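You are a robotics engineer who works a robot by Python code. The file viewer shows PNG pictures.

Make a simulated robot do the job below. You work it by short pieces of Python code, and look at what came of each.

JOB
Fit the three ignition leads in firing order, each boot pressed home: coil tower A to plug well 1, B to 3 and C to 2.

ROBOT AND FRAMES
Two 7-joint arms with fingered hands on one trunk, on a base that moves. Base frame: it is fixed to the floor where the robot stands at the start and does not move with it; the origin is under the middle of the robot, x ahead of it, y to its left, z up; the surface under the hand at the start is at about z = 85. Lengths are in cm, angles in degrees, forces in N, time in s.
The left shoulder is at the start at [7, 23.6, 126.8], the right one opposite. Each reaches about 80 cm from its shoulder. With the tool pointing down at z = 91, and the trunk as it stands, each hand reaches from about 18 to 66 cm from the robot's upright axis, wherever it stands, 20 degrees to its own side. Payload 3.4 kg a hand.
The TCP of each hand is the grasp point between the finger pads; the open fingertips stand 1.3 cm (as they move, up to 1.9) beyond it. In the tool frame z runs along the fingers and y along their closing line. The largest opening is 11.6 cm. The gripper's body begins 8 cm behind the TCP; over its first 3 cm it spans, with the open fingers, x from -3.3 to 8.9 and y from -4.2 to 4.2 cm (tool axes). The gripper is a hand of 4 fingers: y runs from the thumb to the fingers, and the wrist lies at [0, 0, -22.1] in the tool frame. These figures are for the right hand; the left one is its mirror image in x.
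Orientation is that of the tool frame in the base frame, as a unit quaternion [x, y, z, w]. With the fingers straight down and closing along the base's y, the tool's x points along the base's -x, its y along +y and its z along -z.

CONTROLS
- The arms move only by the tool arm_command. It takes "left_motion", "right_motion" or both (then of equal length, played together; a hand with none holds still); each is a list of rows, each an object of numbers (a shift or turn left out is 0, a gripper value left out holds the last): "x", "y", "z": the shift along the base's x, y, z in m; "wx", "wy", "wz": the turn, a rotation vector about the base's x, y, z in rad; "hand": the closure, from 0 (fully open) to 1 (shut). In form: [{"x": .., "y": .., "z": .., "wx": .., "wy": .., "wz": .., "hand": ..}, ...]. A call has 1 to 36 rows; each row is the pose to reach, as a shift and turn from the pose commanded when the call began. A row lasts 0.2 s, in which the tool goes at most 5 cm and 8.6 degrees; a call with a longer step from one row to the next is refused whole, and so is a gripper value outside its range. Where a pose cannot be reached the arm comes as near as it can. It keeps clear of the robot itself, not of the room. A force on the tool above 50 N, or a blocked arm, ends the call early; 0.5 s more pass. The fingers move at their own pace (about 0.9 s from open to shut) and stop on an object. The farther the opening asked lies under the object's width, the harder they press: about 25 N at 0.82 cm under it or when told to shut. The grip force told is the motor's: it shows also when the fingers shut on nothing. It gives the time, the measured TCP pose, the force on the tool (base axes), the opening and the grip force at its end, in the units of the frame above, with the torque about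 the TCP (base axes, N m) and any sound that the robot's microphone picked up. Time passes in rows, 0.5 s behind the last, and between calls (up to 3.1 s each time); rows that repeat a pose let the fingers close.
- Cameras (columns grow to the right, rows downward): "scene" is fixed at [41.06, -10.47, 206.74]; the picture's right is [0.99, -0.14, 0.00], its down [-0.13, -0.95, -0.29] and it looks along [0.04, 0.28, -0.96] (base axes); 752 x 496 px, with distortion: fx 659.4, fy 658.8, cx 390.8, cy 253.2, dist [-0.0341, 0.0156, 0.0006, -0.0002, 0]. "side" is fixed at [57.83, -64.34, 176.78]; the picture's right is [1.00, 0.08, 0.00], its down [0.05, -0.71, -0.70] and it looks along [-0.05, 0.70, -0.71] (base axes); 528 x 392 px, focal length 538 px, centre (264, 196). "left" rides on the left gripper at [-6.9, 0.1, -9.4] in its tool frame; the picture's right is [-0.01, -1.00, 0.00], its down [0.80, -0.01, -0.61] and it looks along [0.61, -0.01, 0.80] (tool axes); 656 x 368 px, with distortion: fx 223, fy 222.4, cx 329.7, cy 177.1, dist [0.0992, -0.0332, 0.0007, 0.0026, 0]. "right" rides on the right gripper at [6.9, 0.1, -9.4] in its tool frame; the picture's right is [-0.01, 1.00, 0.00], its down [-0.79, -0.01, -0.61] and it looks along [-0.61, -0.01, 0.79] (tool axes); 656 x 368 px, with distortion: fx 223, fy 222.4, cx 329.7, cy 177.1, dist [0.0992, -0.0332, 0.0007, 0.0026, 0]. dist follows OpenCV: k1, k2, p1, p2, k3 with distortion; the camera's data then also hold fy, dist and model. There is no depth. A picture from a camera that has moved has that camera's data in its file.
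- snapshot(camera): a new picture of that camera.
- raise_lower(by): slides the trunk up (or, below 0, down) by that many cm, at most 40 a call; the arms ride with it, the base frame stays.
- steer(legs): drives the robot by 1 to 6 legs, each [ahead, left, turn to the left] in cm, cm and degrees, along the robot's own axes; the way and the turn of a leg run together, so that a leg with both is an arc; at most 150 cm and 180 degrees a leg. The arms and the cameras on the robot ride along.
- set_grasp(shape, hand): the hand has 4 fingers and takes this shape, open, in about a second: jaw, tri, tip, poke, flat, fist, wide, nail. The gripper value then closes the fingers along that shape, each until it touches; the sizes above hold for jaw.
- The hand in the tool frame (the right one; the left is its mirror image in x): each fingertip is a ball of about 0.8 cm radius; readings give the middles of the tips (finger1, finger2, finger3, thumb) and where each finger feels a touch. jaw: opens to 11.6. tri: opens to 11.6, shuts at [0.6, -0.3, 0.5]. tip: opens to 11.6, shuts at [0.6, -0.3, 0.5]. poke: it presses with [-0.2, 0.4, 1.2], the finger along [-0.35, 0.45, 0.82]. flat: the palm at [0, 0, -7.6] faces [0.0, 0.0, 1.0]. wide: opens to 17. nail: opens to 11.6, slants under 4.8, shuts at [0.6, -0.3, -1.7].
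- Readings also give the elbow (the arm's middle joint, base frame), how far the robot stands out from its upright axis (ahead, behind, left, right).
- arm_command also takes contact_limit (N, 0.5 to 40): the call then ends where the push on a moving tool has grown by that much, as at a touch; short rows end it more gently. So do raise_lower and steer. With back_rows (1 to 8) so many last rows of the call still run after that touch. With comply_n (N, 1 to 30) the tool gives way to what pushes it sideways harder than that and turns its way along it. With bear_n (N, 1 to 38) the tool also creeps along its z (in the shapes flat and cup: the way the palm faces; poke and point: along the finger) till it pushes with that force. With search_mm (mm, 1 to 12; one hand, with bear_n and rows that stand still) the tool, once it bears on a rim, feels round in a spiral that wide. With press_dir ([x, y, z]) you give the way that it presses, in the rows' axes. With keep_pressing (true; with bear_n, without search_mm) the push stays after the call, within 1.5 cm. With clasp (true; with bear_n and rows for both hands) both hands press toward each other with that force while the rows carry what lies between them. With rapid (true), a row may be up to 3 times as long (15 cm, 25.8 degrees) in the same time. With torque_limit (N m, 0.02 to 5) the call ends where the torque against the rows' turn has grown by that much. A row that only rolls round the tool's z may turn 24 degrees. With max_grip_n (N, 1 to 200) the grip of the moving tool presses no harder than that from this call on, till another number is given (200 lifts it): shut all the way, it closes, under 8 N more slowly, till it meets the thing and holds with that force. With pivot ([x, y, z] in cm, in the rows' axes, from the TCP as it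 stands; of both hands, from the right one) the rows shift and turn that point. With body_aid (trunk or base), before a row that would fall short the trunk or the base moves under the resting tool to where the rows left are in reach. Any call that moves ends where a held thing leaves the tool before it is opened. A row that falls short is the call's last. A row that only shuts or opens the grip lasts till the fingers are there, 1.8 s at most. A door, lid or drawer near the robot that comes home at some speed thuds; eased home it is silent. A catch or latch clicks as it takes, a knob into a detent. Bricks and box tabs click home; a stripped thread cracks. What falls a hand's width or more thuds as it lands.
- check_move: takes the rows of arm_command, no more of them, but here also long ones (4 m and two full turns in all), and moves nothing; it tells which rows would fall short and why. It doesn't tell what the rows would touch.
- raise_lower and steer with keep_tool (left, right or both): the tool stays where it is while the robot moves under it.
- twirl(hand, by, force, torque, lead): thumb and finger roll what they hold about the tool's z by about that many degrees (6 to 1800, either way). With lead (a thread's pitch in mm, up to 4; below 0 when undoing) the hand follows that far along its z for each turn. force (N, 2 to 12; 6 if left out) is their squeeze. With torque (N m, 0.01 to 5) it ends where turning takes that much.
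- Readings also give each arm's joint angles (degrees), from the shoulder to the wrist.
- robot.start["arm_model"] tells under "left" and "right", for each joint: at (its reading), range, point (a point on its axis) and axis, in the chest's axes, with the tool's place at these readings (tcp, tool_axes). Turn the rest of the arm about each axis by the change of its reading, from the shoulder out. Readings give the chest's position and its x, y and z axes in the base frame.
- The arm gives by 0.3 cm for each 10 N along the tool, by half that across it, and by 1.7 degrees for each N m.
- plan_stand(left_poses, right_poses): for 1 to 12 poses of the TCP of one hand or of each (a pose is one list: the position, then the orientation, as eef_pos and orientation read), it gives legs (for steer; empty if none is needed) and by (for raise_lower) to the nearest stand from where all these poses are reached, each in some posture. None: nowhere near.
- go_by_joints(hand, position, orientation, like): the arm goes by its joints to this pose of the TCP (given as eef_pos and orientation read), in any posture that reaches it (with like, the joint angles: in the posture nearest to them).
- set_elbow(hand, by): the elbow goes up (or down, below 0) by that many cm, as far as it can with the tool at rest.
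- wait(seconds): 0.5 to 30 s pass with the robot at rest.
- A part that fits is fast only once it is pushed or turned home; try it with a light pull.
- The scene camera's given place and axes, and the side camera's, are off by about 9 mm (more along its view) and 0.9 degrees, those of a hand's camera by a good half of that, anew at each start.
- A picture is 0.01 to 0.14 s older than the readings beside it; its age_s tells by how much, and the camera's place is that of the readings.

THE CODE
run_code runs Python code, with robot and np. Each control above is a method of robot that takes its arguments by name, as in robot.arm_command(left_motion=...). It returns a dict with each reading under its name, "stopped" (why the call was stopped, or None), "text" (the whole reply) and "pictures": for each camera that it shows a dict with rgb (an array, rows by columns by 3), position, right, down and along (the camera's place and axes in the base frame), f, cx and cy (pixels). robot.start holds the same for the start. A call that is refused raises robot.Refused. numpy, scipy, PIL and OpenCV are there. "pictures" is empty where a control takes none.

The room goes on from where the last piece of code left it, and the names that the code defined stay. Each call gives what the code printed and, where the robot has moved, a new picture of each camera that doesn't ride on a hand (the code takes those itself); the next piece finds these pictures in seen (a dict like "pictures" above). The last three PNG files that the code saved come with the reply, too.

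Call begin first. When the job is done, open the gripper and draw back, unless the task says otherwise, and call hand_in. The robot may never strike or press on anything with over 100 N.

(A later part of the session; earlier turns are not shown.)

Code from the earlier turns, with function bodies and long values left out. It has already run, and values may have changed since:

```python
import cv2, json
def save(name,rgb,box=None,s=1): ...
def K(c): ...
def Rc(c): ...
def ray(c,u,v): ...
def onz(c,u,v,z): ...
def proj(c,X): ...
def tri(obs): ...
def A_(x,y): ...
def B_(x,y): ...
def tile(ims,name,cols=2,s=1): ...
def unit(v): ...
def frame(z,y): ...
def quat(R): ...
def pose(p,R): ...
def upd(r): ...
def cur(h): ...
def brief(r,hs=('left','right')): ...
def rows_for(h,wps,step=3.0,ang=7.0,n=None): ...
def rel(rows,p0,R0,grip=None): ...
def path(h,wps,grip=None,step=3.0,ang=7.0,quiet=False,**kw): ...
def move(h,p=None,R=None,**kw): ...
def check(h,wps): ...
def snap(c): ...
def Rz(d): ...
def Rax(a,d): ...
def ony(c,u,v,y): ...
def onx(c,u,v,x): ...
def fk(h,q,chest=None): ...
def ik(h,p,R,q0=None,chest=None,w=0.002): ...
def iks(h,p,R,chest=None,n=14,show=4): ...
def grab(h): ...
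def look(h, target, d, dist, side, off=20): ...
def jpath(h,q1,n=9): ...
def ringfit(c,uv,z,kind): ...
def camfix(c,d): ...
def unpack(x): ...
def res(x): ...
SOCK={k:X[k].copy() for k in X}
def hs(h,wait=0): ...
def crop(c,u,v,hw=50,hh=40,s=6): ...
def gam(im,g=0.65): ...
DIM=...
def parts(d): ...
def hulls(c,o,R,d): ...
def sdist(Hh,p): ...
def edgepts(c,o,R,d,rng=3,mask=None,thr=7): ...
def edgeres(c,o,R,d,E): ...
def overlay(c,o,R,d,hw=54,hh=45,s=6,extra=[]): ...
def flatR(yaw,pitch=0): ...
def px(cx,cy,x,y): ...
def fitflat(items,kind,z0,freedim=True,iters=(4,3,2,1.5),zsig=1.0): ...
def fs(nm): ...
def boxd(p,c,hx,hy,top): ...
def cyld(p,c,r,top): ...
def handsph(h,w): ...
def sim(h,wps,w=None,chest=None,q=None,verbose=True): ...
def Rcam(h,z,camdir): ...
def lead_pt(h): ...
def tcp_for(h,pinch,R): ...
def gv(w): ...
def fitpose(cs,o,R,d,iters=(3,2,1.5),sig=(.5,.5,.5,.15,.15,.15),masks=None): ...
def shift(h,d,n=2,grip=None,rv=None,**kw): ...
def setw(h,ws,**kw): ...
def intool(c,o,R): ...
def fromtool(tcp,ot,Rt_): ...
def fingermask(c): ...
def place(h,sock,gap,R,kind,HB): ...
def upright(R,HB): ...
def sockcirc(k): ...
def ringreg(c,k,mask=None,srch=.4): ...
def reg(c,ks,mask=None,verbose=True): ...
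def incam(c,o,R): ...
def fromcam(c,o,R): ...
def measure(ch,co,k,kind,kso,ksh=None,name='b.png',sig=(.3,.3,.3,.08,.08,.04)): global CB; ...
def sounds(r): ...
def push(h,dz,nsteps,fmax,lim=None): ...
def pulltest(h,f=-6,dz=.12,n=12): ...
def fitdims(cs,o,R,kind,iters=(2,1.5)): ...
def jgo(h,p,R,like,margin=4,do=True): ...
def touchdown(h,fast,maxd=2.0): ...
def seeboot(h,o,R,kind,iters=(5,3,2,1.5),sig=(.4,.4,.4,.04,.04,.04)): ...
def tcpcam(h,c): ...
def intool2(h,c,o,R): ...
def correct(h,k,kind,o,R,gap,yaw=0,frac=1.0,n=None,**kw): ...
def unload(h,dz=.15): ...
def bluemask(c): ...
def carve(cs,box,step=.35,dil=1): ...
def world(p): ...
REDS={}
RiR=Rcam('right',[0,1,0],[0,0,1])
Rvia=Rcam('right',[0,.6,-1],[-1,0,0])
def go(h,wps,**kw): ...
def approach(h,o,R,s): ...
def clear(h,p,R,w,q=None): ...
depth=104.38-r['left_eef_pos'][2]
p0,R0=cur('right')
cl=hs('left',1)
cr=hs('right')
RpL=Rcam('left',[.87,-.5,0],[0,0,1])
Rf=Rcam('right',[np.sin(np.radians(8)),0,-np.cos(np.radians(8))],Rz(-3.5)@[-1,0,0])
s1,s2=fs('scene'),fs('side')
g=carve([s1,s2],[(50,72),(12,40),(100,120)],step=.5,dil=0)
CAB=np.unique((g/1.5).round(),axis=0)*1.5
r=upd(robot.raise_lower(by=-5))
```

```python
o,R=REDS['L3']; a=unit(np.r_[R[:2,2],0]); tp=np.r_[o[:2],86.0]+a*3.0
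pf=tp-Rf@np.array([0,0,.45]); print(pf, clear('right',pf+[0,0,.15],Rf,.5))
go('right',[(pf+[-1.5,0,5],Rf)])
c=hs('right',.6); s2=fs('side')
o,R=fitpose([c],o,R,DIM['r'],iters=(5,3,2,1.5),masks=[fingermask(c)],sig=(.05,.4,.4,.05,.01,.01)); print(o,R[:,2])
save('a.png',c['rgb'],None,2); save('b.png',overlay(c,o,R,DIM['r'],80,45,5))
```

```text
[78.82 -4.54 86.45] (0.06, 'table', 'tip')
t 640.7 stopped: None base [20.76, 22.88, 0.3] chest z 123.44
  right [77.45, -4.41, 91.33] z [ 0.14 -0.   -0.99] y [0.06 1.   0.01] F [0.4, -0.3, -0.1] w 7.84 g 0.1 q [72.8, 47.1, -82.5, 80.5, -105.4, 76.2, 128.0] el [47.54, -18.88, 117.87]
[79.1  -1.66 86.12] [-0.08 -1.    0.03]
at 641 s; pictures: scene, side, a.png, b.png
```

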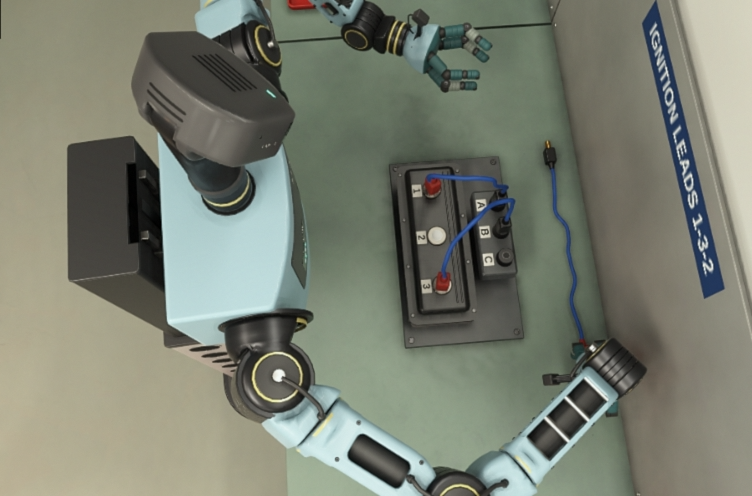

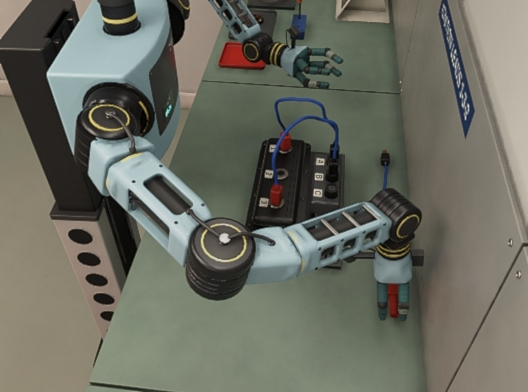

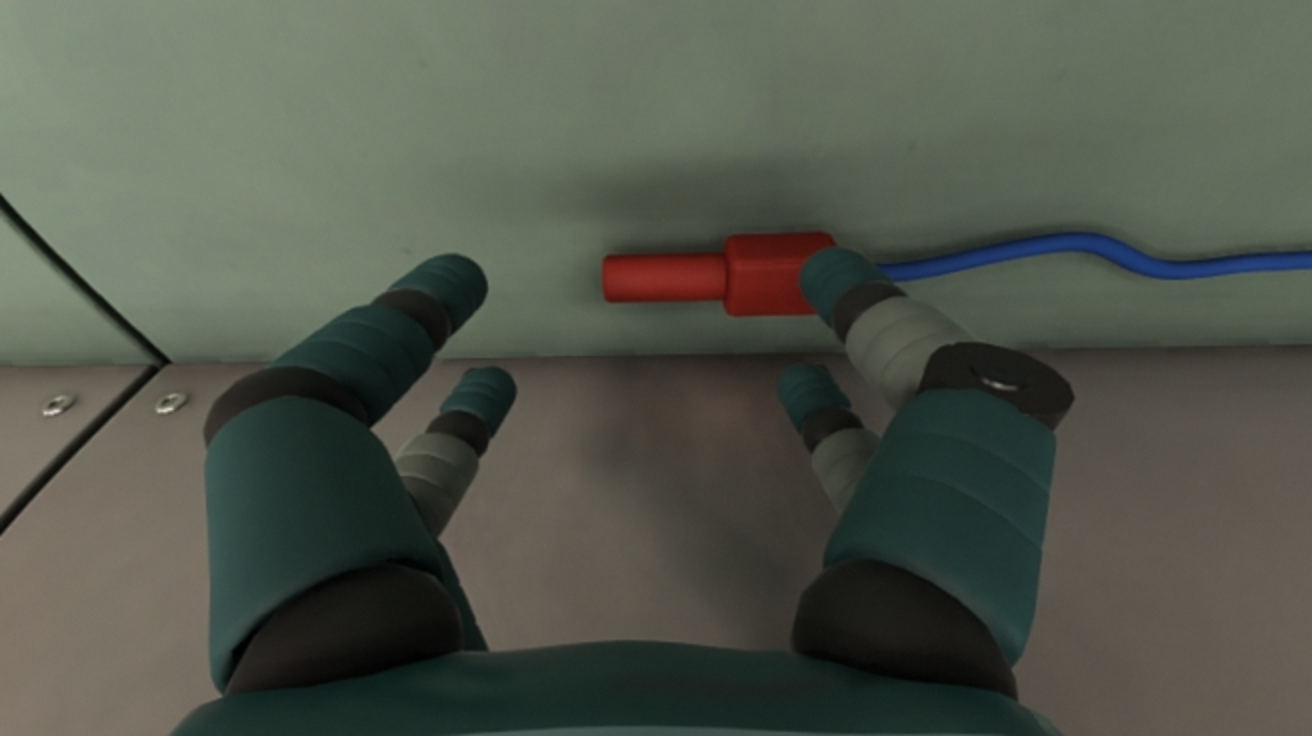

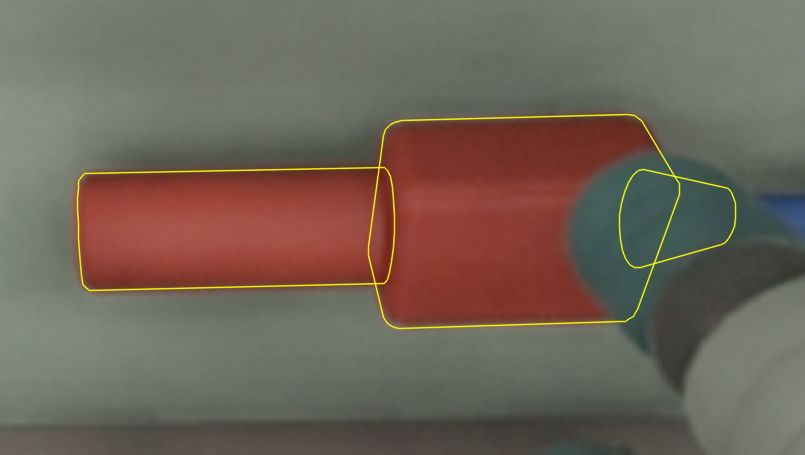

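```python
pc,Rt=tcpcam('right',c); a=unit(np.r_[R[:2,2],0]); tp=o+a*2.95; pf=tp-Rt@np.array([0,0,.4]); d=pf-pc; print(d)
setw('right',[4,2,.4,.4])
shift('right',[d[0]+.05,d[1],-2],n=4,contact_limit=3)
r=touchdown('right',1.2,maxd=2.2)
print(r['right_fingertips'])
c=hs('right'); save('a.png',c['rgb'],None,2)
```

```text
[ 1.34 -0.06 -4.97]
t 644.6 stopped: None base [20.76, 22.88, 0.3] chest z 123.44
  right [77.37, -4.46, 91.41] z [ 0.14 -0.   -0.99] y [0.06 1.   0.01] F [0.01, -0.1, 0.01] w 0.42 g 0.0 q [72.8, 47.0, -82.6, 80.5, -105.4, 76.1, 128.1] el [47.54, -18.88, 117.87]
  tips [[1.87, 0.78, 0.37], [-1.98, 0.88, 0.39], [-1.94, -0.89, 0.34], [1.83, -0.96, 0.48]]
t 650.7 stopped: stopped in row 16 (right hand): the force on the tool changed by as much as was asked; the commanded pose now lies on the row's line, as far along as the tool got base [20.76, 22.88, 0.3] chest z 123.47
  right [78.91, -4.62, 86.7] z [ 0.14 -0.   -0.99] y [0.06 1.   0.01] F [1.2, 0.6, 2.7] w 0.33 g 0.0 q [69.0, 41.8, -83.5, 70.8, -106.7, 70.8, 124.5] el [48.51, -16.98, 115.72]
  >> right_touch: [-, -, -, [2.4, -0.9, 1.35]]
[[1.94, 1.07, 0.55], [-1.86, 1.01, 0.49], [-1.9, -1.05, 0.58], [1.94, -0.92, 0.47]]
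at 651 s; pictures: scene, side, a.png
```

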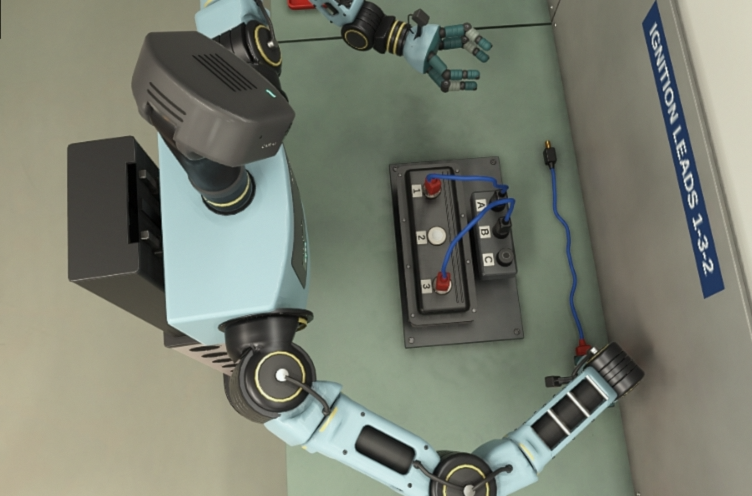

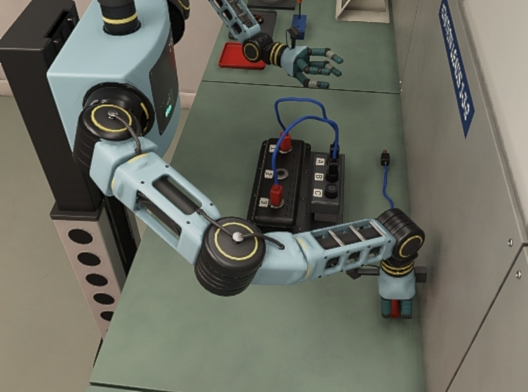

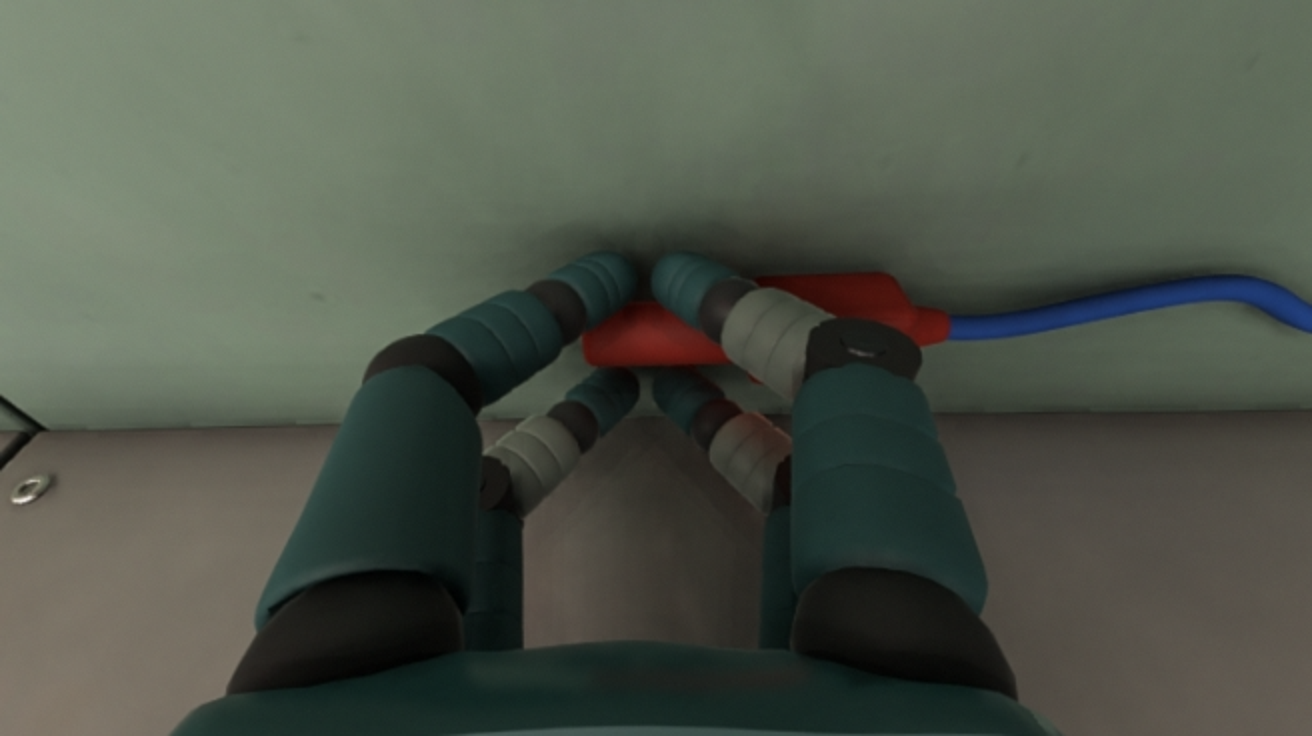

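```python
shift('right',[0,0,.17],n=1)
r=shift('right',[-5,.7,0],n=12,contact_limit=4); brief(r,['right'])
c=hs('right'); 
r=shift('right',[.1,0,5],n=6,contact_limit=4); brief(r,['right'])
setw('right',[3,6,7,7])
c2=hs('right',.3); tile([c['rgb'],c2['rgb']],'a.png',cols=1,s=2)
```

```text
t 654.3 stopped: None base [20.76, 22.88, 0.3] chest z 123.47
  right [73.88, -3.83, 86.92] z [ 0.14 -0.   -0.99] y [0.06 1.   0.01] F [1.2, 0.9, -0.1] w 0.23 g 0.0 q [67.0, 50.6, -84.2, 88.0, -109.8, 71.2, 133.6] el [45.57, -19.96, 116.01]
  >> right_touch: [-, [-1.26, 1.17, 0.57], -, -]
t 656.8 stopped: None base [20.76, 22.88, 0.3] chest z 123.47
  right [73.92, -3.72, 91.74] z [ 0.14 -0.   -0.99] y [0.06 1.   0.01] F [-0.4, 0.0, -0.7] w 0.29 g 0.0 q [71.0, 52.7, -81.4, 91.9, -107.1, 77.4, 133.8] el [45.55, -20.85, 117.68]
t 658.8 stopped: None base [20.76, 22.88, 0.3] chest z 123.47
  right [73.92, -3.74, 91.74] z [ 0.14 -0.   -0.99] y [0.06 1.   0.01] F [-0.02, 0.01, 0.06] w 7.1 g 0.0 q [71.0, 52.7, -81.5, 91.9, -107.0, 77.5, 133.7] el [45.55, -20.85, 117.68]
  tips [[1.98, 4.3, 0.5], [-1.88, 4.33, 0.57], [-1.9, -4.3, 0.5], [1.95, -4.37, 0.47]]
Traceback (most recent call last):
  File "code86", line 7, in <module>
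    c2=hs('right',.3); tile([c['rgb'],c2['rgb']],'a.png',cols=1,s=2)
  File "code17", line 4, in hs
    if wait: upd(robot.wait(seconds=wait))
                 ~~~~~~~~~~^^^^^^^^^^^^^^
Refused: 0.3 is not a number from 0.5 to 30
at 659 s; pictures: scene, side
```

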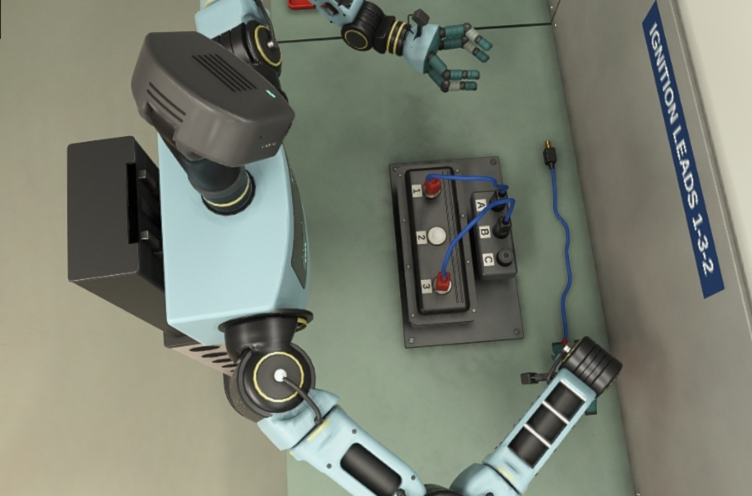

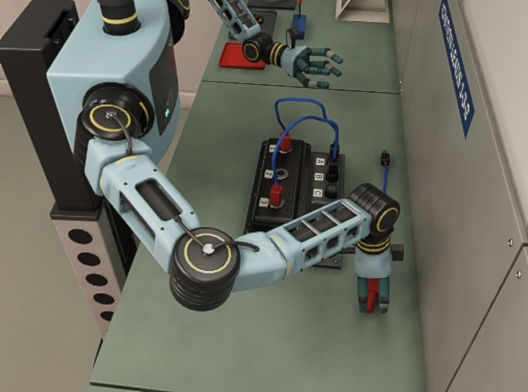

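```python
c2=hs('right',.5); s2=fs('side')
m=(c2['rgb'][...,0].astype(int)-c2['rgb'][...,1]>45); ys,xs=np.nonzero(m[60:220]); ys+=60
pts_=np.array([onz(c2,u,v,86.2) for u,v in zip(xs[::15],ys[::15])]); mu=pts_.mean(0); a=np.linalg.svd(pts_-mu)[2][0]; a*=-np.sign(a[1]); tip=mu+a*((pts_-mu)@a).max(); print(mu,a,tip)
o=np.r_[tip[:2],86.05]-a*4.45; R=frame(a,np.cross([0,0,1],a))
o,R=fitpose([c2],o,R,DIM['r'],iters=(6,4,3,2,1.5),masks=[fingermask(c2)],sig=(.05,.5,.5,.15,.02,.02)); print(o,R[:,2])
ims=[overlay(c2,o,R,DIM['r'],65,55,5)]
a=unit(np.r_[R[:2,2],0]); Rp=Rcam('right',[0,0,-1],a); pp=tcp_for('right',np.r_[o[:2],86.03]+a*2.6,Rp)
setw('right',[5,3.5,3.5])
go('right',[(pp+[-1,0,5],Rp),(pp+[0,0,4],Rp)])
c,o,R=seeboot('right',o,R,'r',sig=(.1,.4,.4,.05,.01,.01)); t=intool2('right',c,o,R); pt_=t[0]+t[1][:,2]*2.6; print('pinch in tool',pt_,t[1][:,2])
tile(ims+[overlay(c,o,R,DIM['r'],65,55,5)],'b.png'); save('a.png',c['rgb'],None,2)
```

```text
[74.79 -1.67 86.2 ] [-0.26 -0.97  0.  ] [73.83 -5.22 86.2 ]
[74.97 -1.04 86.2 ] [-0.29 -0.96  0.05]
t 661.3 stopped: None base [20.76, 22.88, 0.3] chest z 123.47
  right [73.92, -3.74, 91.74] z [ 0.14 -0.   -0.99] y [0.06 1.   0.01] F [0.03, 0.03, -0.15] w 3.53 g 0.2 q [71.0, 52.7, -81.5, 91.9, -107.0, 77.5, 133.7] el [45.55, -20.85, 117.68]
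  tips [[1.82, 2.43, 0.4], [-1.9, 2.46, 0.53], [-1.84, -2.5, 0.36], [1.93, -2.5, 0.37]]
t 664.3 stopped: None base [20.76, 22.88, 0.3] chest z 123.33
  right [73.68, -5.33, 90.58] z [-0.  0. -1.] y [-0.96  0.29  0.  ] F [-0.4, -0.1, -0.9] w 3.59 g 0.1 q [74.2, 49.3, -85.9, 81.9, -99.1, 80.5, 50.2] el [46.98, -19.45, 118.24]
pinch in tool [-1.94  0.25  4.48] [ 1.   -0.03 -0.01]
at 665 s; pictures: scene, side, b.png, a.png
```

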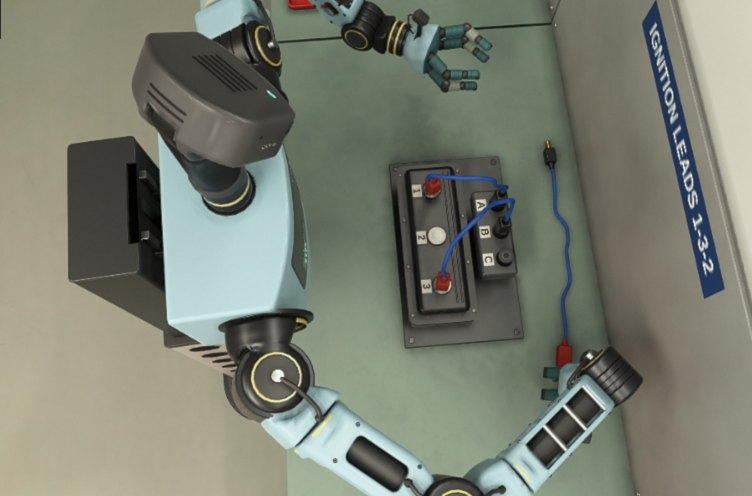

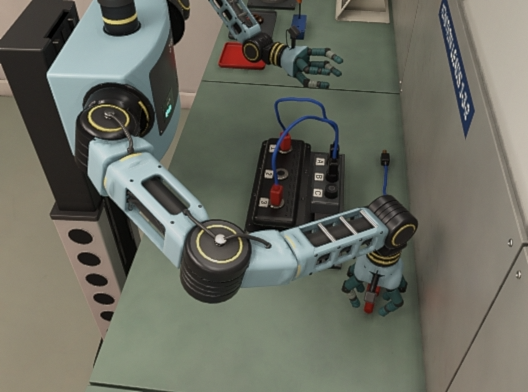

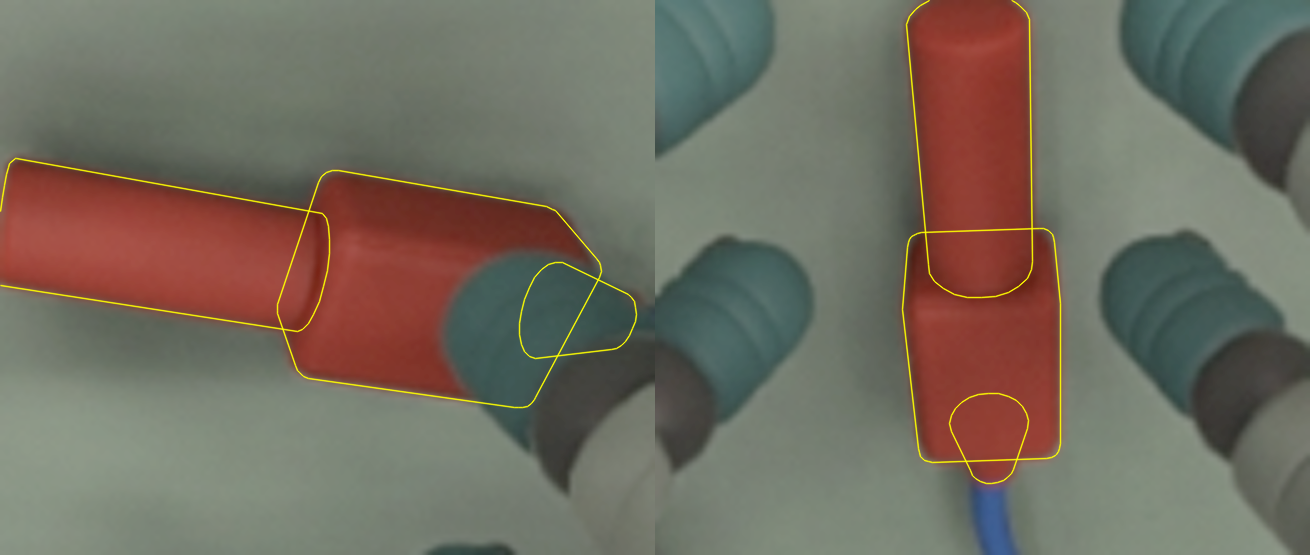

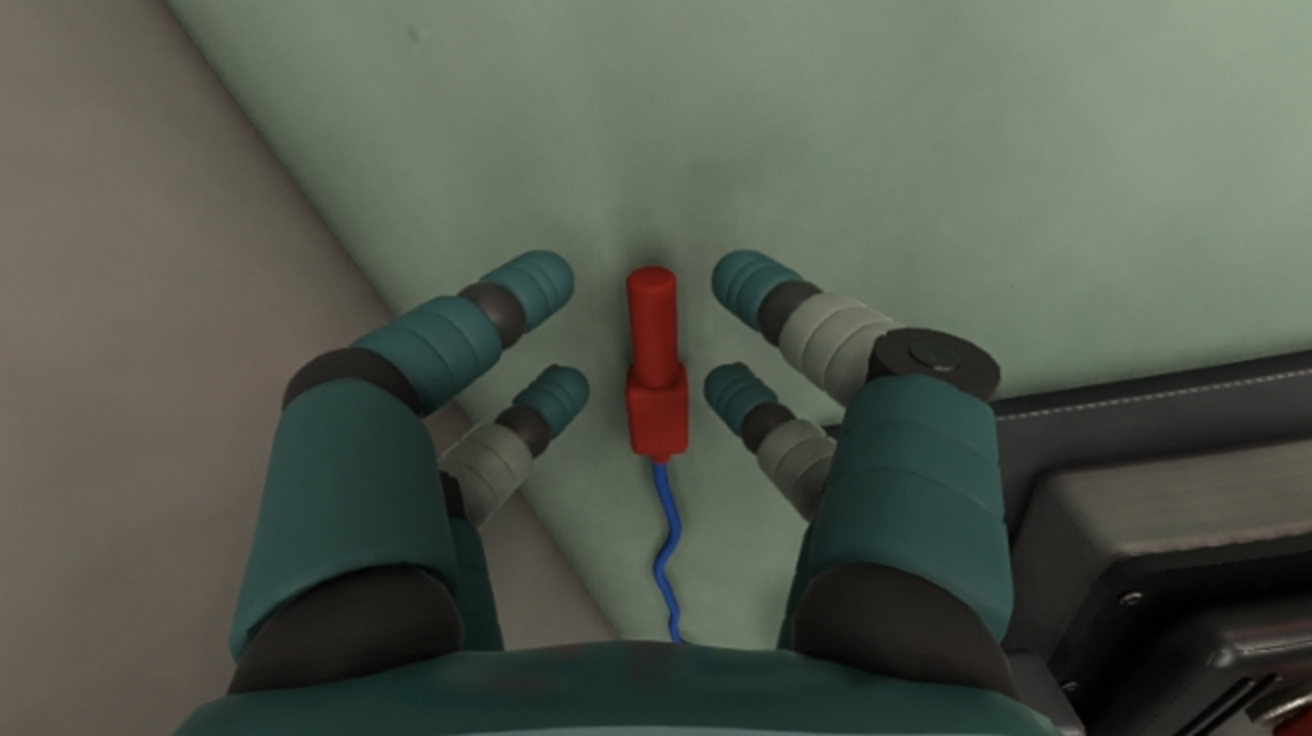

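```python
d=cur('right')[1]@np.array([pt_[0]+1.9,pt_[1],0])
shift('right',[d[0],d[1],-1],n=2,contact_limit=4)
r=touchdown('right',2.2)
assert r['stopped'] and cur('right')[0][2]<86.6
shift('right',[0,0,.22])
r=setw('right',[3.0,2.5,2.1,1.7,1.3,.7,.7,.7])
assert r['right_finger_force']>12
shift('right',[0,0,3],n=4)
p,R_=cur('right')
go('right',[([69,-7,96],None),([65,-15,96],None)],step=1.2)
```

```text
t 670.0 stopped: stopped in row 11 (right hand): the force on the tool changed by as much as was asked; the commanded pose now lies on the row's line, as far along as the tool got base [20.76, 22.88, 0.3] chest z 123.33
  right [73.48, -5.38, 86.26] z [ 0.  0. -1.] y [-0.96  0.29 -0.  ] F [0.9, 0.4, 2.2] w 3.61 g 0.1 q [70.1, 47.5, -87.1, 78.8, -101.0, 75.7, 49.6] el [46.98, -19.16, 116.81]
  >> right_touch: [-, [-1.6, 2.77, 1.41], -, [2.36, -2.78, 1.38]]
t 682.2 stopped: None base [20.76, 22.88, 0.3] chest z 123.33
  right [73.44, -5.3, 86.67] z [ 0.  0. -1.] y [-0.96  0.29 -0.  ] F [-0.03, -0.02, 0.27] w 1.9 g 24.6 q [70.3, 47.6, -87.0, 79.0, -101.0, 75.9, 49.8] el [46.8, -18.6, 116.68]
  >> right_touch: [-, [-1.91, 0.91, 0.44], [-1.83, -0.9, 0.4], -]
  tips [[1.84, 0.15, -0.21], [-1.92, 1.34, 0.31], [-1.9, -1.36, 0.31], [1.88, -0.81, -0.07]]
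t 687.0 stopped: None base [20.76, 22.88, 0.3] chest z 123.36
  right [65.08, -15.14, 96.11] z [ 0.  0. -1.] y [-0.96  0.29 -0.  ] F [0.4, 0.7, -0.8] w 1.9 g 25.1 q [74.6, 76.1, -81.2, 103.5, -94.9, 84.6, 44.6] el [36.83, -26.76, 121.16]
  >> right_touch: [-, [-1.93, 0.91, 0.37], [-1.82, -0.94, 0.41], -]
at 687 s; pictures: scene, side
```

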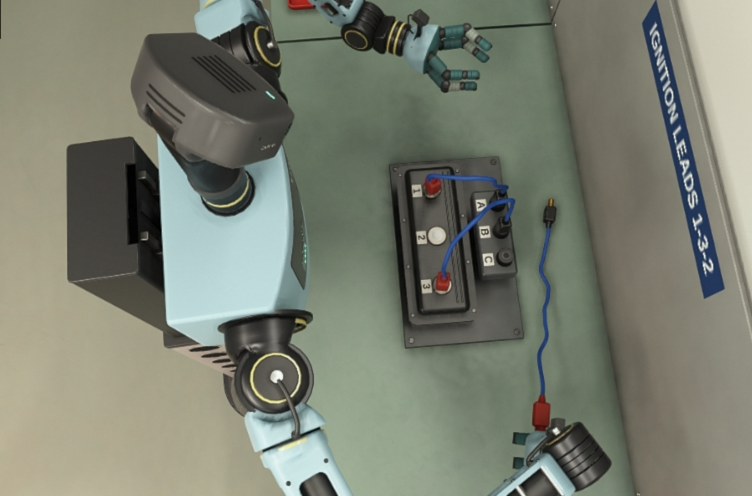

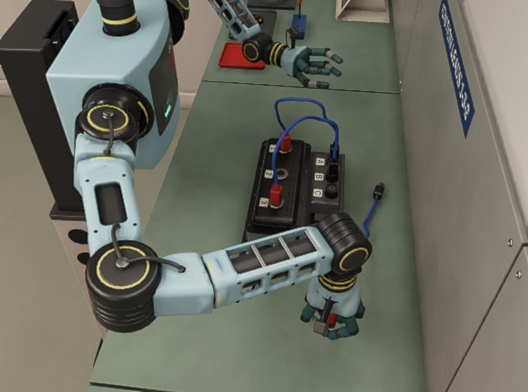

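```python
def findblack(guess,a):
    s1,s2=fs('scene'),fs('side')
    hsv=cv2.cvtColor(s1['rgb'],cv2.COLOR_RGB2HSV); u,v=proj(s1,guess)[0].round().astype(int)
    m=np.zeros(hsv.shape[:2],bool); m[v-25:v+25,u-14:u+20]=True
    blk=m&(hsv[...,2]<60)&~bluemask(s1); pin=m&(hsv[...,0]>10)&(hsv[...,0]<28)&(hsv[...,1]>120)
    ctr=onz(s1,*np.array(np.nonzero(blk))[::-1].mean(1),86.3); tp=onz(s1,*np.array(np.nonzero(pin))[::-1].mean(1),86.2)
    a=unit(np.r_[(tp-ctr)[:2],0]); o=np.r_[ctr[:2],86]+a*1.6; R=frame(a,np.cross([0,0,1],a))
    o,R=fitpose([s1],o,R,DIM['b'],iters=(2,1.5),sig=(.05,.5,.5,.1,.01,.01)); print('black',o,R[:,2]); return o,R
go('right',[([68,-23,93],None),([68.5,-29,87.4],None)],step=1.2)
o,R=findblack([76,16,86],[.2,1,0])
```

```text
t 693.1 stopped: None base [20.76, 22.88, 0.3] chest z 123.36
  right [68.58, -28.94, 87.5] z [ 0.  0. -1.] y [-0.96  0.29  0.  ] F [-0.5, -0.3, -0.4] w 1.9 g 25.2 q [66.0, 68.5, -82.1, 66.6, -92.1, 73.1, 15.1] el [39.48, -25.1, 118.55]
  >> right_touch: [-, [-1.91, 0.89, 0.45], [-1.81, -0.92, 0.35], -]
black [76.97 18.83 86.  ] [0.13 0.99 0.  ]
at 693 s; pictures: scene, side
```

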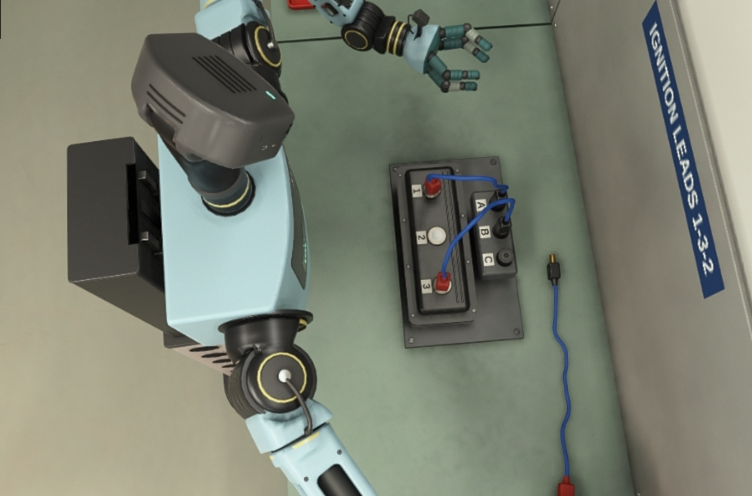

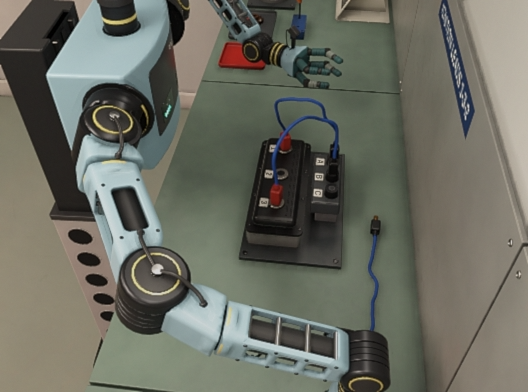

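```python
r=shift('right',[0,0,-1.0],n=8,contact_limit=2.5); brief(r,['right'])
setw('right',[1.4,2,3,3.5,3.5])
shift('right',[0,0,7],n=4)
o,R=findblack([77,17,86],[.2,1,0])
a=unit(np.r_[R[:2,2],0]); Rp=Rcam('right',[0,0,-1],-a); pp=tcp_for('right',np.r_[o[:2],86]-a*1.9,Rp)
wp=[([74.5,0,95],Rp),(pp+[0,0,4],Rp)]; sim('right',wp+[(pp,Rp)])
go('right',wp)
c,o,R=seeboot('right',o,R,'b',sig=(.05,.4,.4,.08,.01,.01)); t=intool2('right',c,o,R); pt_=t[0]-t[1][:,2]*1.95; print('pinch in tool',pt_,t[1][:,2])
save('a.png',c['rgb'],None,2); save('b.png',overlay(c,o,R,DIM['b']))
```

```text
t 697.0 stopped: None base [20.76, 22.88, 0.3] chest z 123.28
  right [68.62, -28.88, 86.49] z [ 0.  0. -1.] y [-0.96  0.29 -0.  ] F [-0.7, -1.1, 1.2] w 1.9 g 24.7 q [68.3, 67.9, -86.9, 65.4, -90.1, 70.9, 14.6] el [39.87, -24.94, 118.95]
  >> right_touch: [-, [-1.88, 0.91, 0.43], [-1.88, -0.82, 0.45], -]
t 703.6 stopped: None base [20.76, 22.88, 0.3] chest z 123.27
  right [68.57, -28.89, 86.46] z [ 0.  0. -1.] y [-0.96  0.29 -0.  ] F [-0.22, -0.73, 1.16] w 3.43 g 0.0 q [68.2, 67.8, -86.9, 65.4, -90.1, 70.9, 14.7] el [39.7, -24.97, 118.87]
  tips [[1.9, 2.51, 0.38], [-1.89, 2.56, 0.59], [-1.85, -2.53, 0.44], [1.85, -2.57, 0.45]]
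black [76.98 18.84 86.  ] [0.13 0.99 0.  ]
   [74.5  0.  95. ] q [ 79.  43. -85.  82. -98.  87.  47.] err 0.0 clear (2.9, 'wall', 'knuckle')
   [76.5 15.1 90.4] q [  76.   15.  -87.   61. -101.   83.   55.] err 0.0 clear (1.92, 'wall', 'knuckle')
   [76.5 15.1 86.4] q [  73.   13.  -89.   57. -103.   79.   53.] err 0.0 clear (0.18, 'table', 'tip')
t 708.7 stopped: None base [20.76, 22.88, 0.3] chest z 123.23
  right [76.56, 15.1, 90.38] z [-0.01 -0.01 -1.  ] y [-0.99  0.13  0.01] F [-0.5, -1.0, 0.0] w 3.44 g 0.2 q [75.9, 15.2, -86.8, 61.6, -101.7, 83.5, 54.6] el [54.06, -5.0, 116.67]
pinch in tool [-1.5  -0.    4.27] [-1.    0.01 -0.01]
at 709 s; pictures: scene, side, a.png, b.png
```

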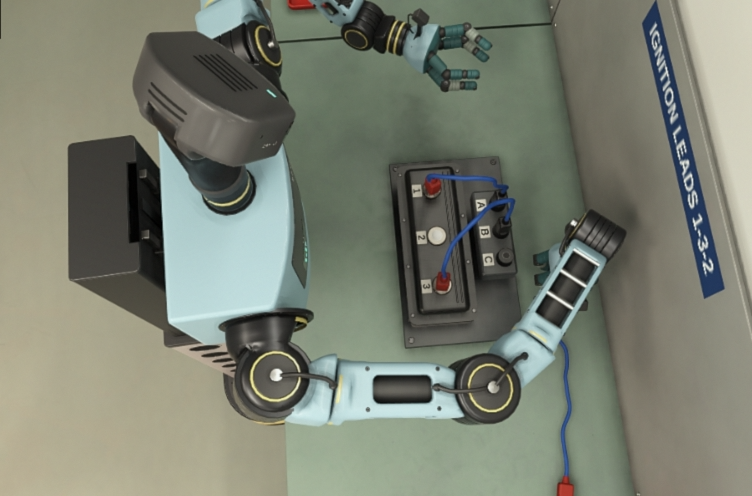

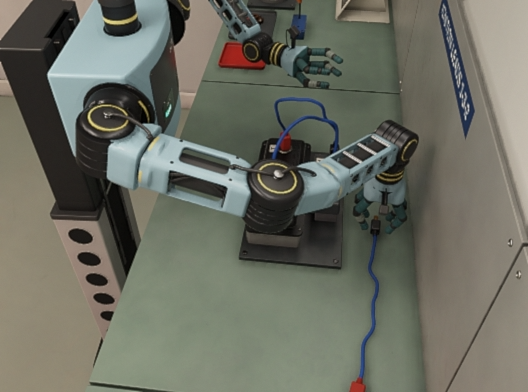

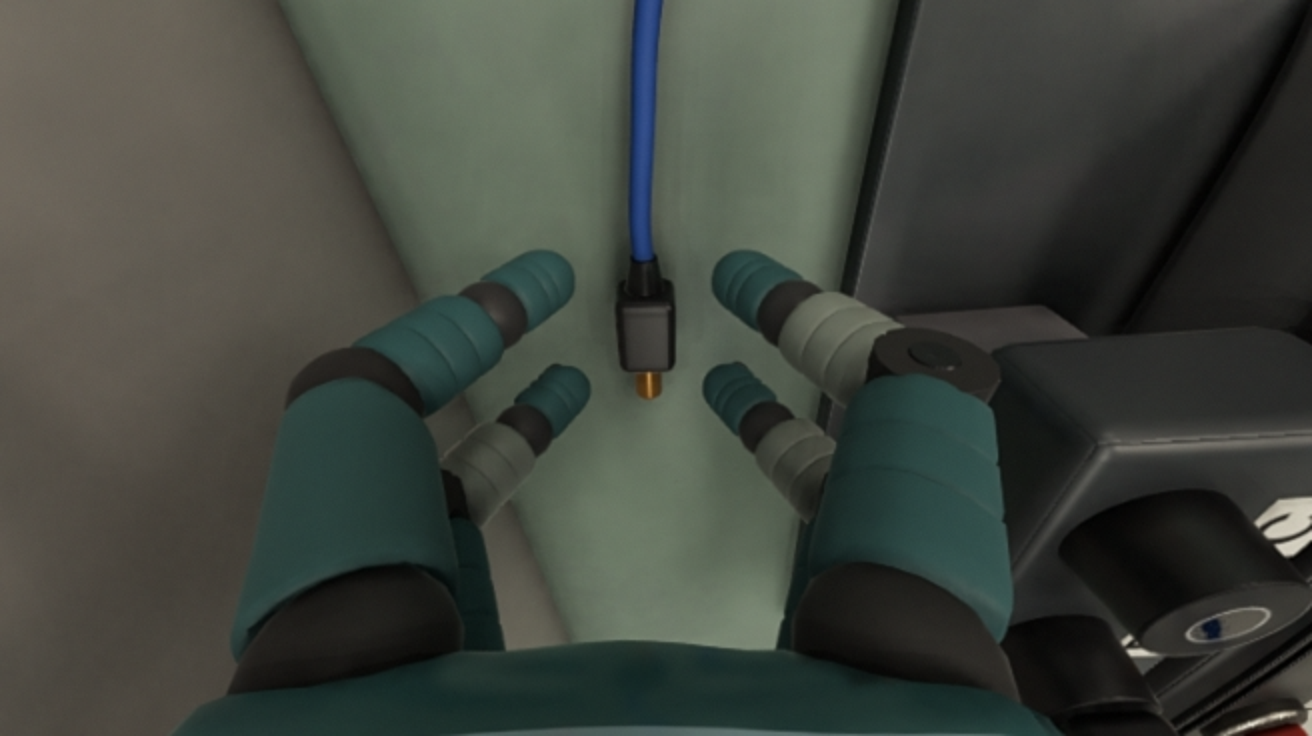

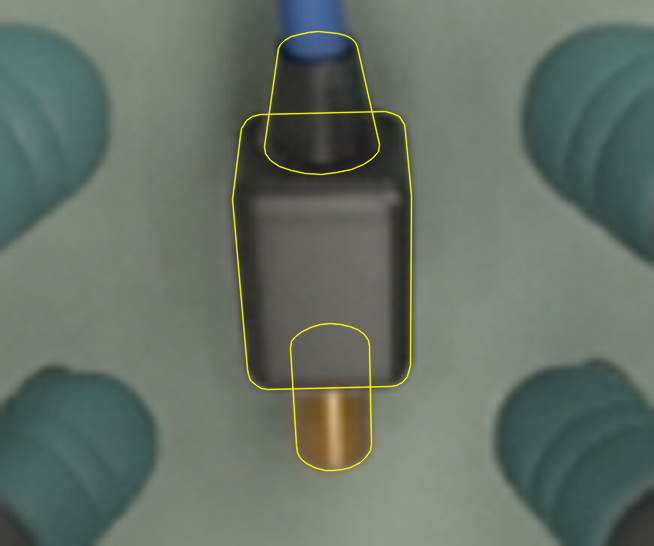

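```python
d=cur('right')[1]@np.array([pt_[0]+1.9-.07,pt_[1],0])
shift('right',[d[0],d[1],-1],n=2,contact_limit=4)
r=touchdown('right',2.0)
assert r['stopped'] and cur('right')[0][2]<86.6
shift('right',[0,0,.2])
r=setw('right',[3.0,2.6,2.2,1.8,1.4,1.0,.6,.6,.6])
assert r['right_finger_force']>15
r=shift('right',[-.3,-.5,3],n=5,contact_limit=5); brief(r,['right'])
c1=hs('right',.5)
o,R=fitpose([c1],*fromtool(tcpcam('right',c1),np.array([-3.8,0,.45]),frame([-1,0,0],[0,1,0])),DIM['b'],iters=(5,3,2,1.5),masks=[fingermask(c1)]); HB=intool2('right',c1,o,R); CB=incam(c1,o,R); print(HB)
tile([gam(crop(c1,325,190,110,90,3)),overlay(c1,o,R,DIM['b'])],'b.png')
assert np.linalg.norm(HB[0]-[-3.8,0,.45])<.6
p,R=cur('right')
go('right',[(p+[-.5,-3,4],None),([73,3,100],None),([69,1,102],Rvia)],step=2,ang=5)
Ri2=upright(RiR,HB)
go('right',[([68.5,5,103],Ri2)],step=2,ang=5)
c=hs('right',.8); save('a.png',c['rgb'],None,2)
```

```text
t 714.9 stopped: stopped in row 10 (right hand): the force on the tool changed by as much as was asked; the commanded pose now lies on the row's line, as far along as the tool got base [20.76, 22.88, 0.3] chest z 123.23
  right [76.56, 14.72, 86.4] z [-0.01 -0.01 -1.  ] y [-0.99  0.13  0.01] F [0.6, 0.1, 0.0] w 3.47 g 0.0 q [72.5, 14.1, -88.2, 58.2, -103.2, 79.3, 53.0] el [53.74, -4.46, 114.92]
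t 718.1 stopped: None base [20.76, 22.88, 0.3] chest z 123.23
  right [76.41, 14.75, 86.43] z [-0.01 -0.01 -1.  ] y [-0.99  0.13  0.01] F [0.06, 0.14, 0.24] w 1.61 g 25.2 q [72.6, 14.1, -88.2, 58.3, -103.2, 79.5, 53.1] el [53.3, -4.54, 115.05]
  >> right_touch: [-, [-1.87, 1.06, 0.4], [-1.92, -1.21, 0.3], -]
  tips [[1.89, 0.8, 0.18], [-1.92, 1.53, 0.41], [-1.9, -1.64, 0.35], [1.87, -1.2, 0.35]]
t 719.9 stopped: None base [20.76, 22.88, 0.3] chest z 123.23
  right [76.22, 14.12, 89.55] z [-0. -0. -1.] y [-0.99  0.13  0.  ] F [-0.5, 0.5, -0.6] w 1.61 g 25.6 q [75.1, 17.3, -87.1, 64.0, -102.1, 82.7, 54.9] el [53.61, -5.98, 116.53]
  >> right_touch: [-, [-1.92, 0.95, 0.37], [-1.95, -1.22, 0.47], -]
(array([-3.88,  0.02,  0.56]), array([[ 0.01,  0.01, -1.  ],
       [-0.02,  1.  ,  0.01],
       [ 1.  ,  0.02,  0.01]]))
t 728.5 stopped: None base [20.76, 22.88, 0.3] chest z 123.26
  right [68.82, 0.99, 102.07] z [ 0.    0.51 -0.86] y [0.   0.86 0.51] F [-0.4, -0.6, -0.1] w 1.6 g 24.9 q [70.9, 64.2, -69.9, 98.0, -71.5, 77.4, 120.3] el [41.4, -24.44, 119.48]
  >> right_touch: [-, [-1.87, 1.11, 0.41], [-1.96, -1.12, 0.4], -]
t 733.2 stopped: None base [20.76, 22.88, 0.3] chest z 123.33
  right [68.61, 4.98, 103.11] z [-0.    1.   -0.01] y [ 1.  0. -0.] F [0.2, -0.8, -0.5] w 1.58 g 25.0 q [49.2, 60.0, -68.9, 78.3, -11.5, 73.2, 161.2] el [40.11, -23.1, 113.86]
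  >> right_touch: [-, [-1.93, 1.12, 0.42], [-1.85, -1.05, 0.4], -]
at 734 s; pictures: scene, side, b.png, a.png
```

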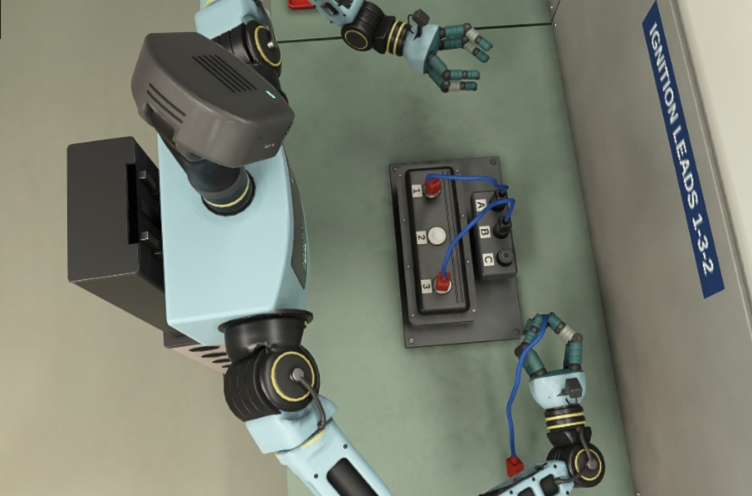

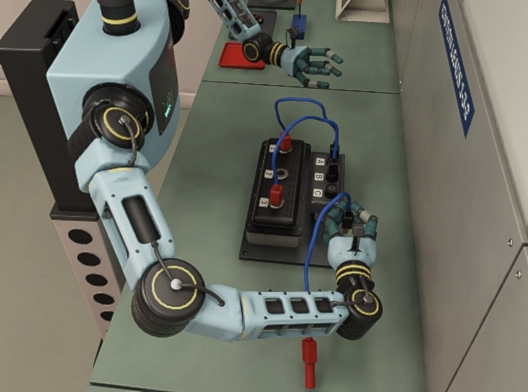

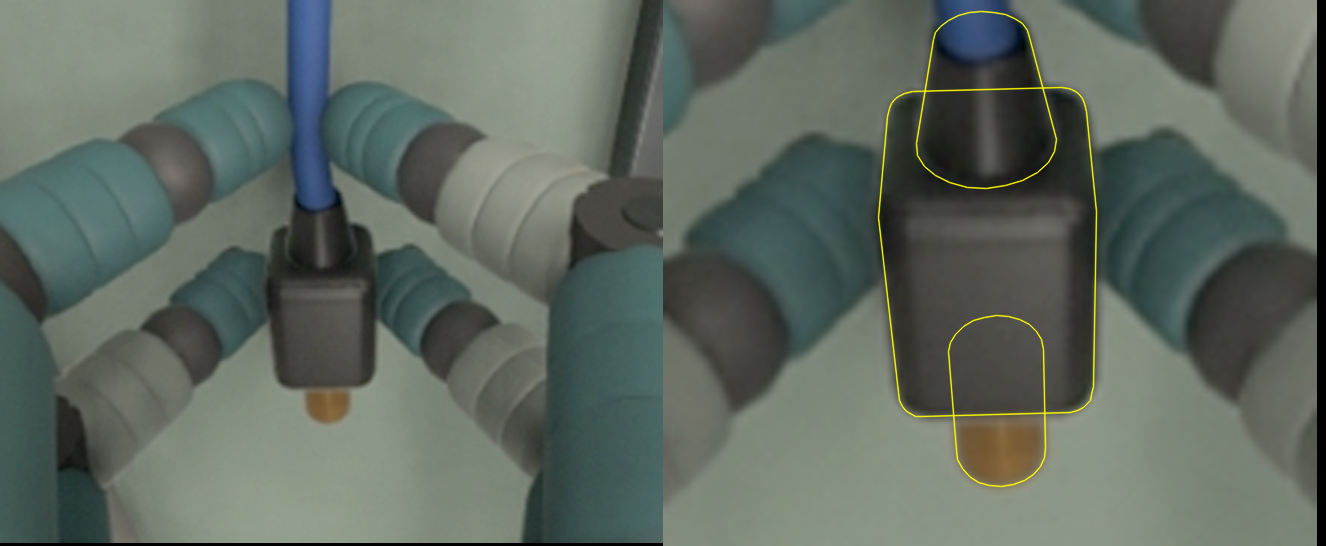

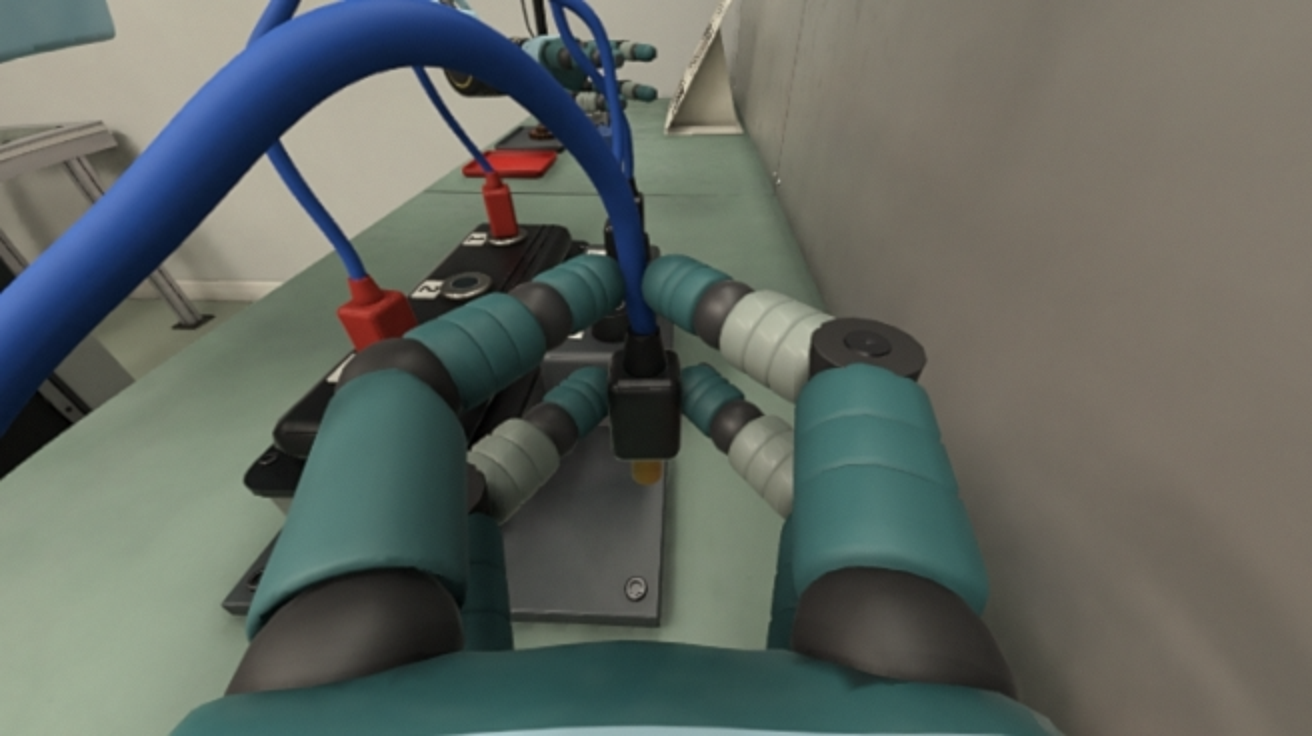

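```python
g=carve([s1,s2,cr],[(50,72),(12,40),(100,120)],step=.4,dil=1); CAB=np.unique((g/1.2).round(),axis=0)*1.2; print(len(CAB),CAB.min(0),CAB.max(0))
r=upd(robot.raise_lower(by=7,keep_tool='right')); assert not r['stopped']
r=upd(robot.steer(legs=[[-4.5,-1,0]],keep_tool='right')); brief(r); assert not r['stopped']
pt=place('right','C',1.0,Ri2,'b',HB); print(pt)
go('right',[(pt+[0,-5,.3],Ri2),(pt,Ri2)],step=1.2,margin=.5)
RoL=Rcam('left',[.94,-.32,-.1],[0,0,1])
wp=[([50,47,105],RpL),([45,36,102],RoL),([45,26,101],RoL),([50.5,24,101],RoL)]
sim('left',wp)
go('left',wp)
cr=hs('right',.6); cl=hs('left')
tile([cr['rgb'],cl['rgb']],'a.png')
o,R,cs=measure(cr,cl,'C','b',['C','w2'],ksh=['C'])
```

```text
257 [52.8 13.2 99.6] [ 67.2  34.8 115.2]
t 737.4 stopped: None base [15.52, 21.6, 0.2] chest z 129.95
  left [61.71, 51.42, 110.89] z [ 0.87 -0.5  -0.  ] y [0.5  0.87 0.  ] F [0.8, -0.1, 0.3] w 4.49 g 0.1 q [27.4, 99.3, -72.9, 124.5, 75.7, 41.6, 84.0] el [22.58, 72.92, 131.95]
  right [68.68, 5.08, 102.91] z [-0.    1.   -0.01] y [ 1.    0.   -0.01] F [-0.2, 0.7, 0.3] w 1.58 g 24.4 q [51.4, 41.5, -71.8, 49.4, -14.2, 83.3, 155.5] el [40.93, -17.97, 116.83]
  >> right_touch: [-, [-1.89, 1.07, 0.44], [-1.86, -1.02, 0.44], -]
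[ 66.03  18.42 102.99]
t 740.5 stopped: None base [15.52, 21.6, 0.2] chest z 129.93
  right [65.84, 18.5, 103.05] z [-0.    1.   -0.01] y [ 1.    0.   -0.01] F [-0.5, 0.5, -0.8] w 1.58 g 24.9 q [48.0, 38.8, -73.3, 71.1, -15.7, 59.3, 157.0] el [40.68, -16.59, 115.01]
  >> right_touch: [-, [-1.94, 1.12, 0.36], [-1.91, -1.15, 0.45], -]
   [ 50.  47. 105.] q [ 16.  97. -88. 132.  73.  60.  65.] err 0.0 clear (9.61, 'cover', 'tip')
   [ 45.  36. 102.] q [  7.  70. -94. 139.  92.  70.  21.] err 0.0 clear (6.58, 'cover', 'tip')
   [ 45.  26. 101.] q [  6.  46. -93. 130.  98.  72.   4.] err 0.0 clear (5.43, 'cover', 'tip')
   [ 50.5  24.  101. ] q [ 11.  40. -87. 127. 108.  68.   1.] err 0.0 clear (3.11, 'cable', 'link')
t 744.5 stopped: None base [15.52, 21.6, 0.2] chest z 129.94
  left [50.31, 23.77, 101.11] z [ 0.94 -0.32 -0.1 ] y [0.32 0.95 0.  ] F [0.0, 0.5, -0.1] w 4.49 g 0.1 q [11.4, 40.4, -87.7, 126.9, 107.7, 68.1, 1.1] el [26.85, 60.98, 107.86]
  >> right_touch: [-, [-1.84, 1.09, 0.39], [-1.91, -1.13, 0.44], -]
  reg [('C', array([ 0.07, -0.02]), np.float64(1.22))]
  reg [('C', array([-0.04, -0.09]), np.float64(0.79)), ('w2', array([ 0.  , -0.01]), np.float64(2.96))]
tip-socket [-0.37 -0.16  1.11] axis [-0.01 -0.05 -1.  ] front gap 2.86
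at 745 s; pictures: scene, side, a.png, b.png
```

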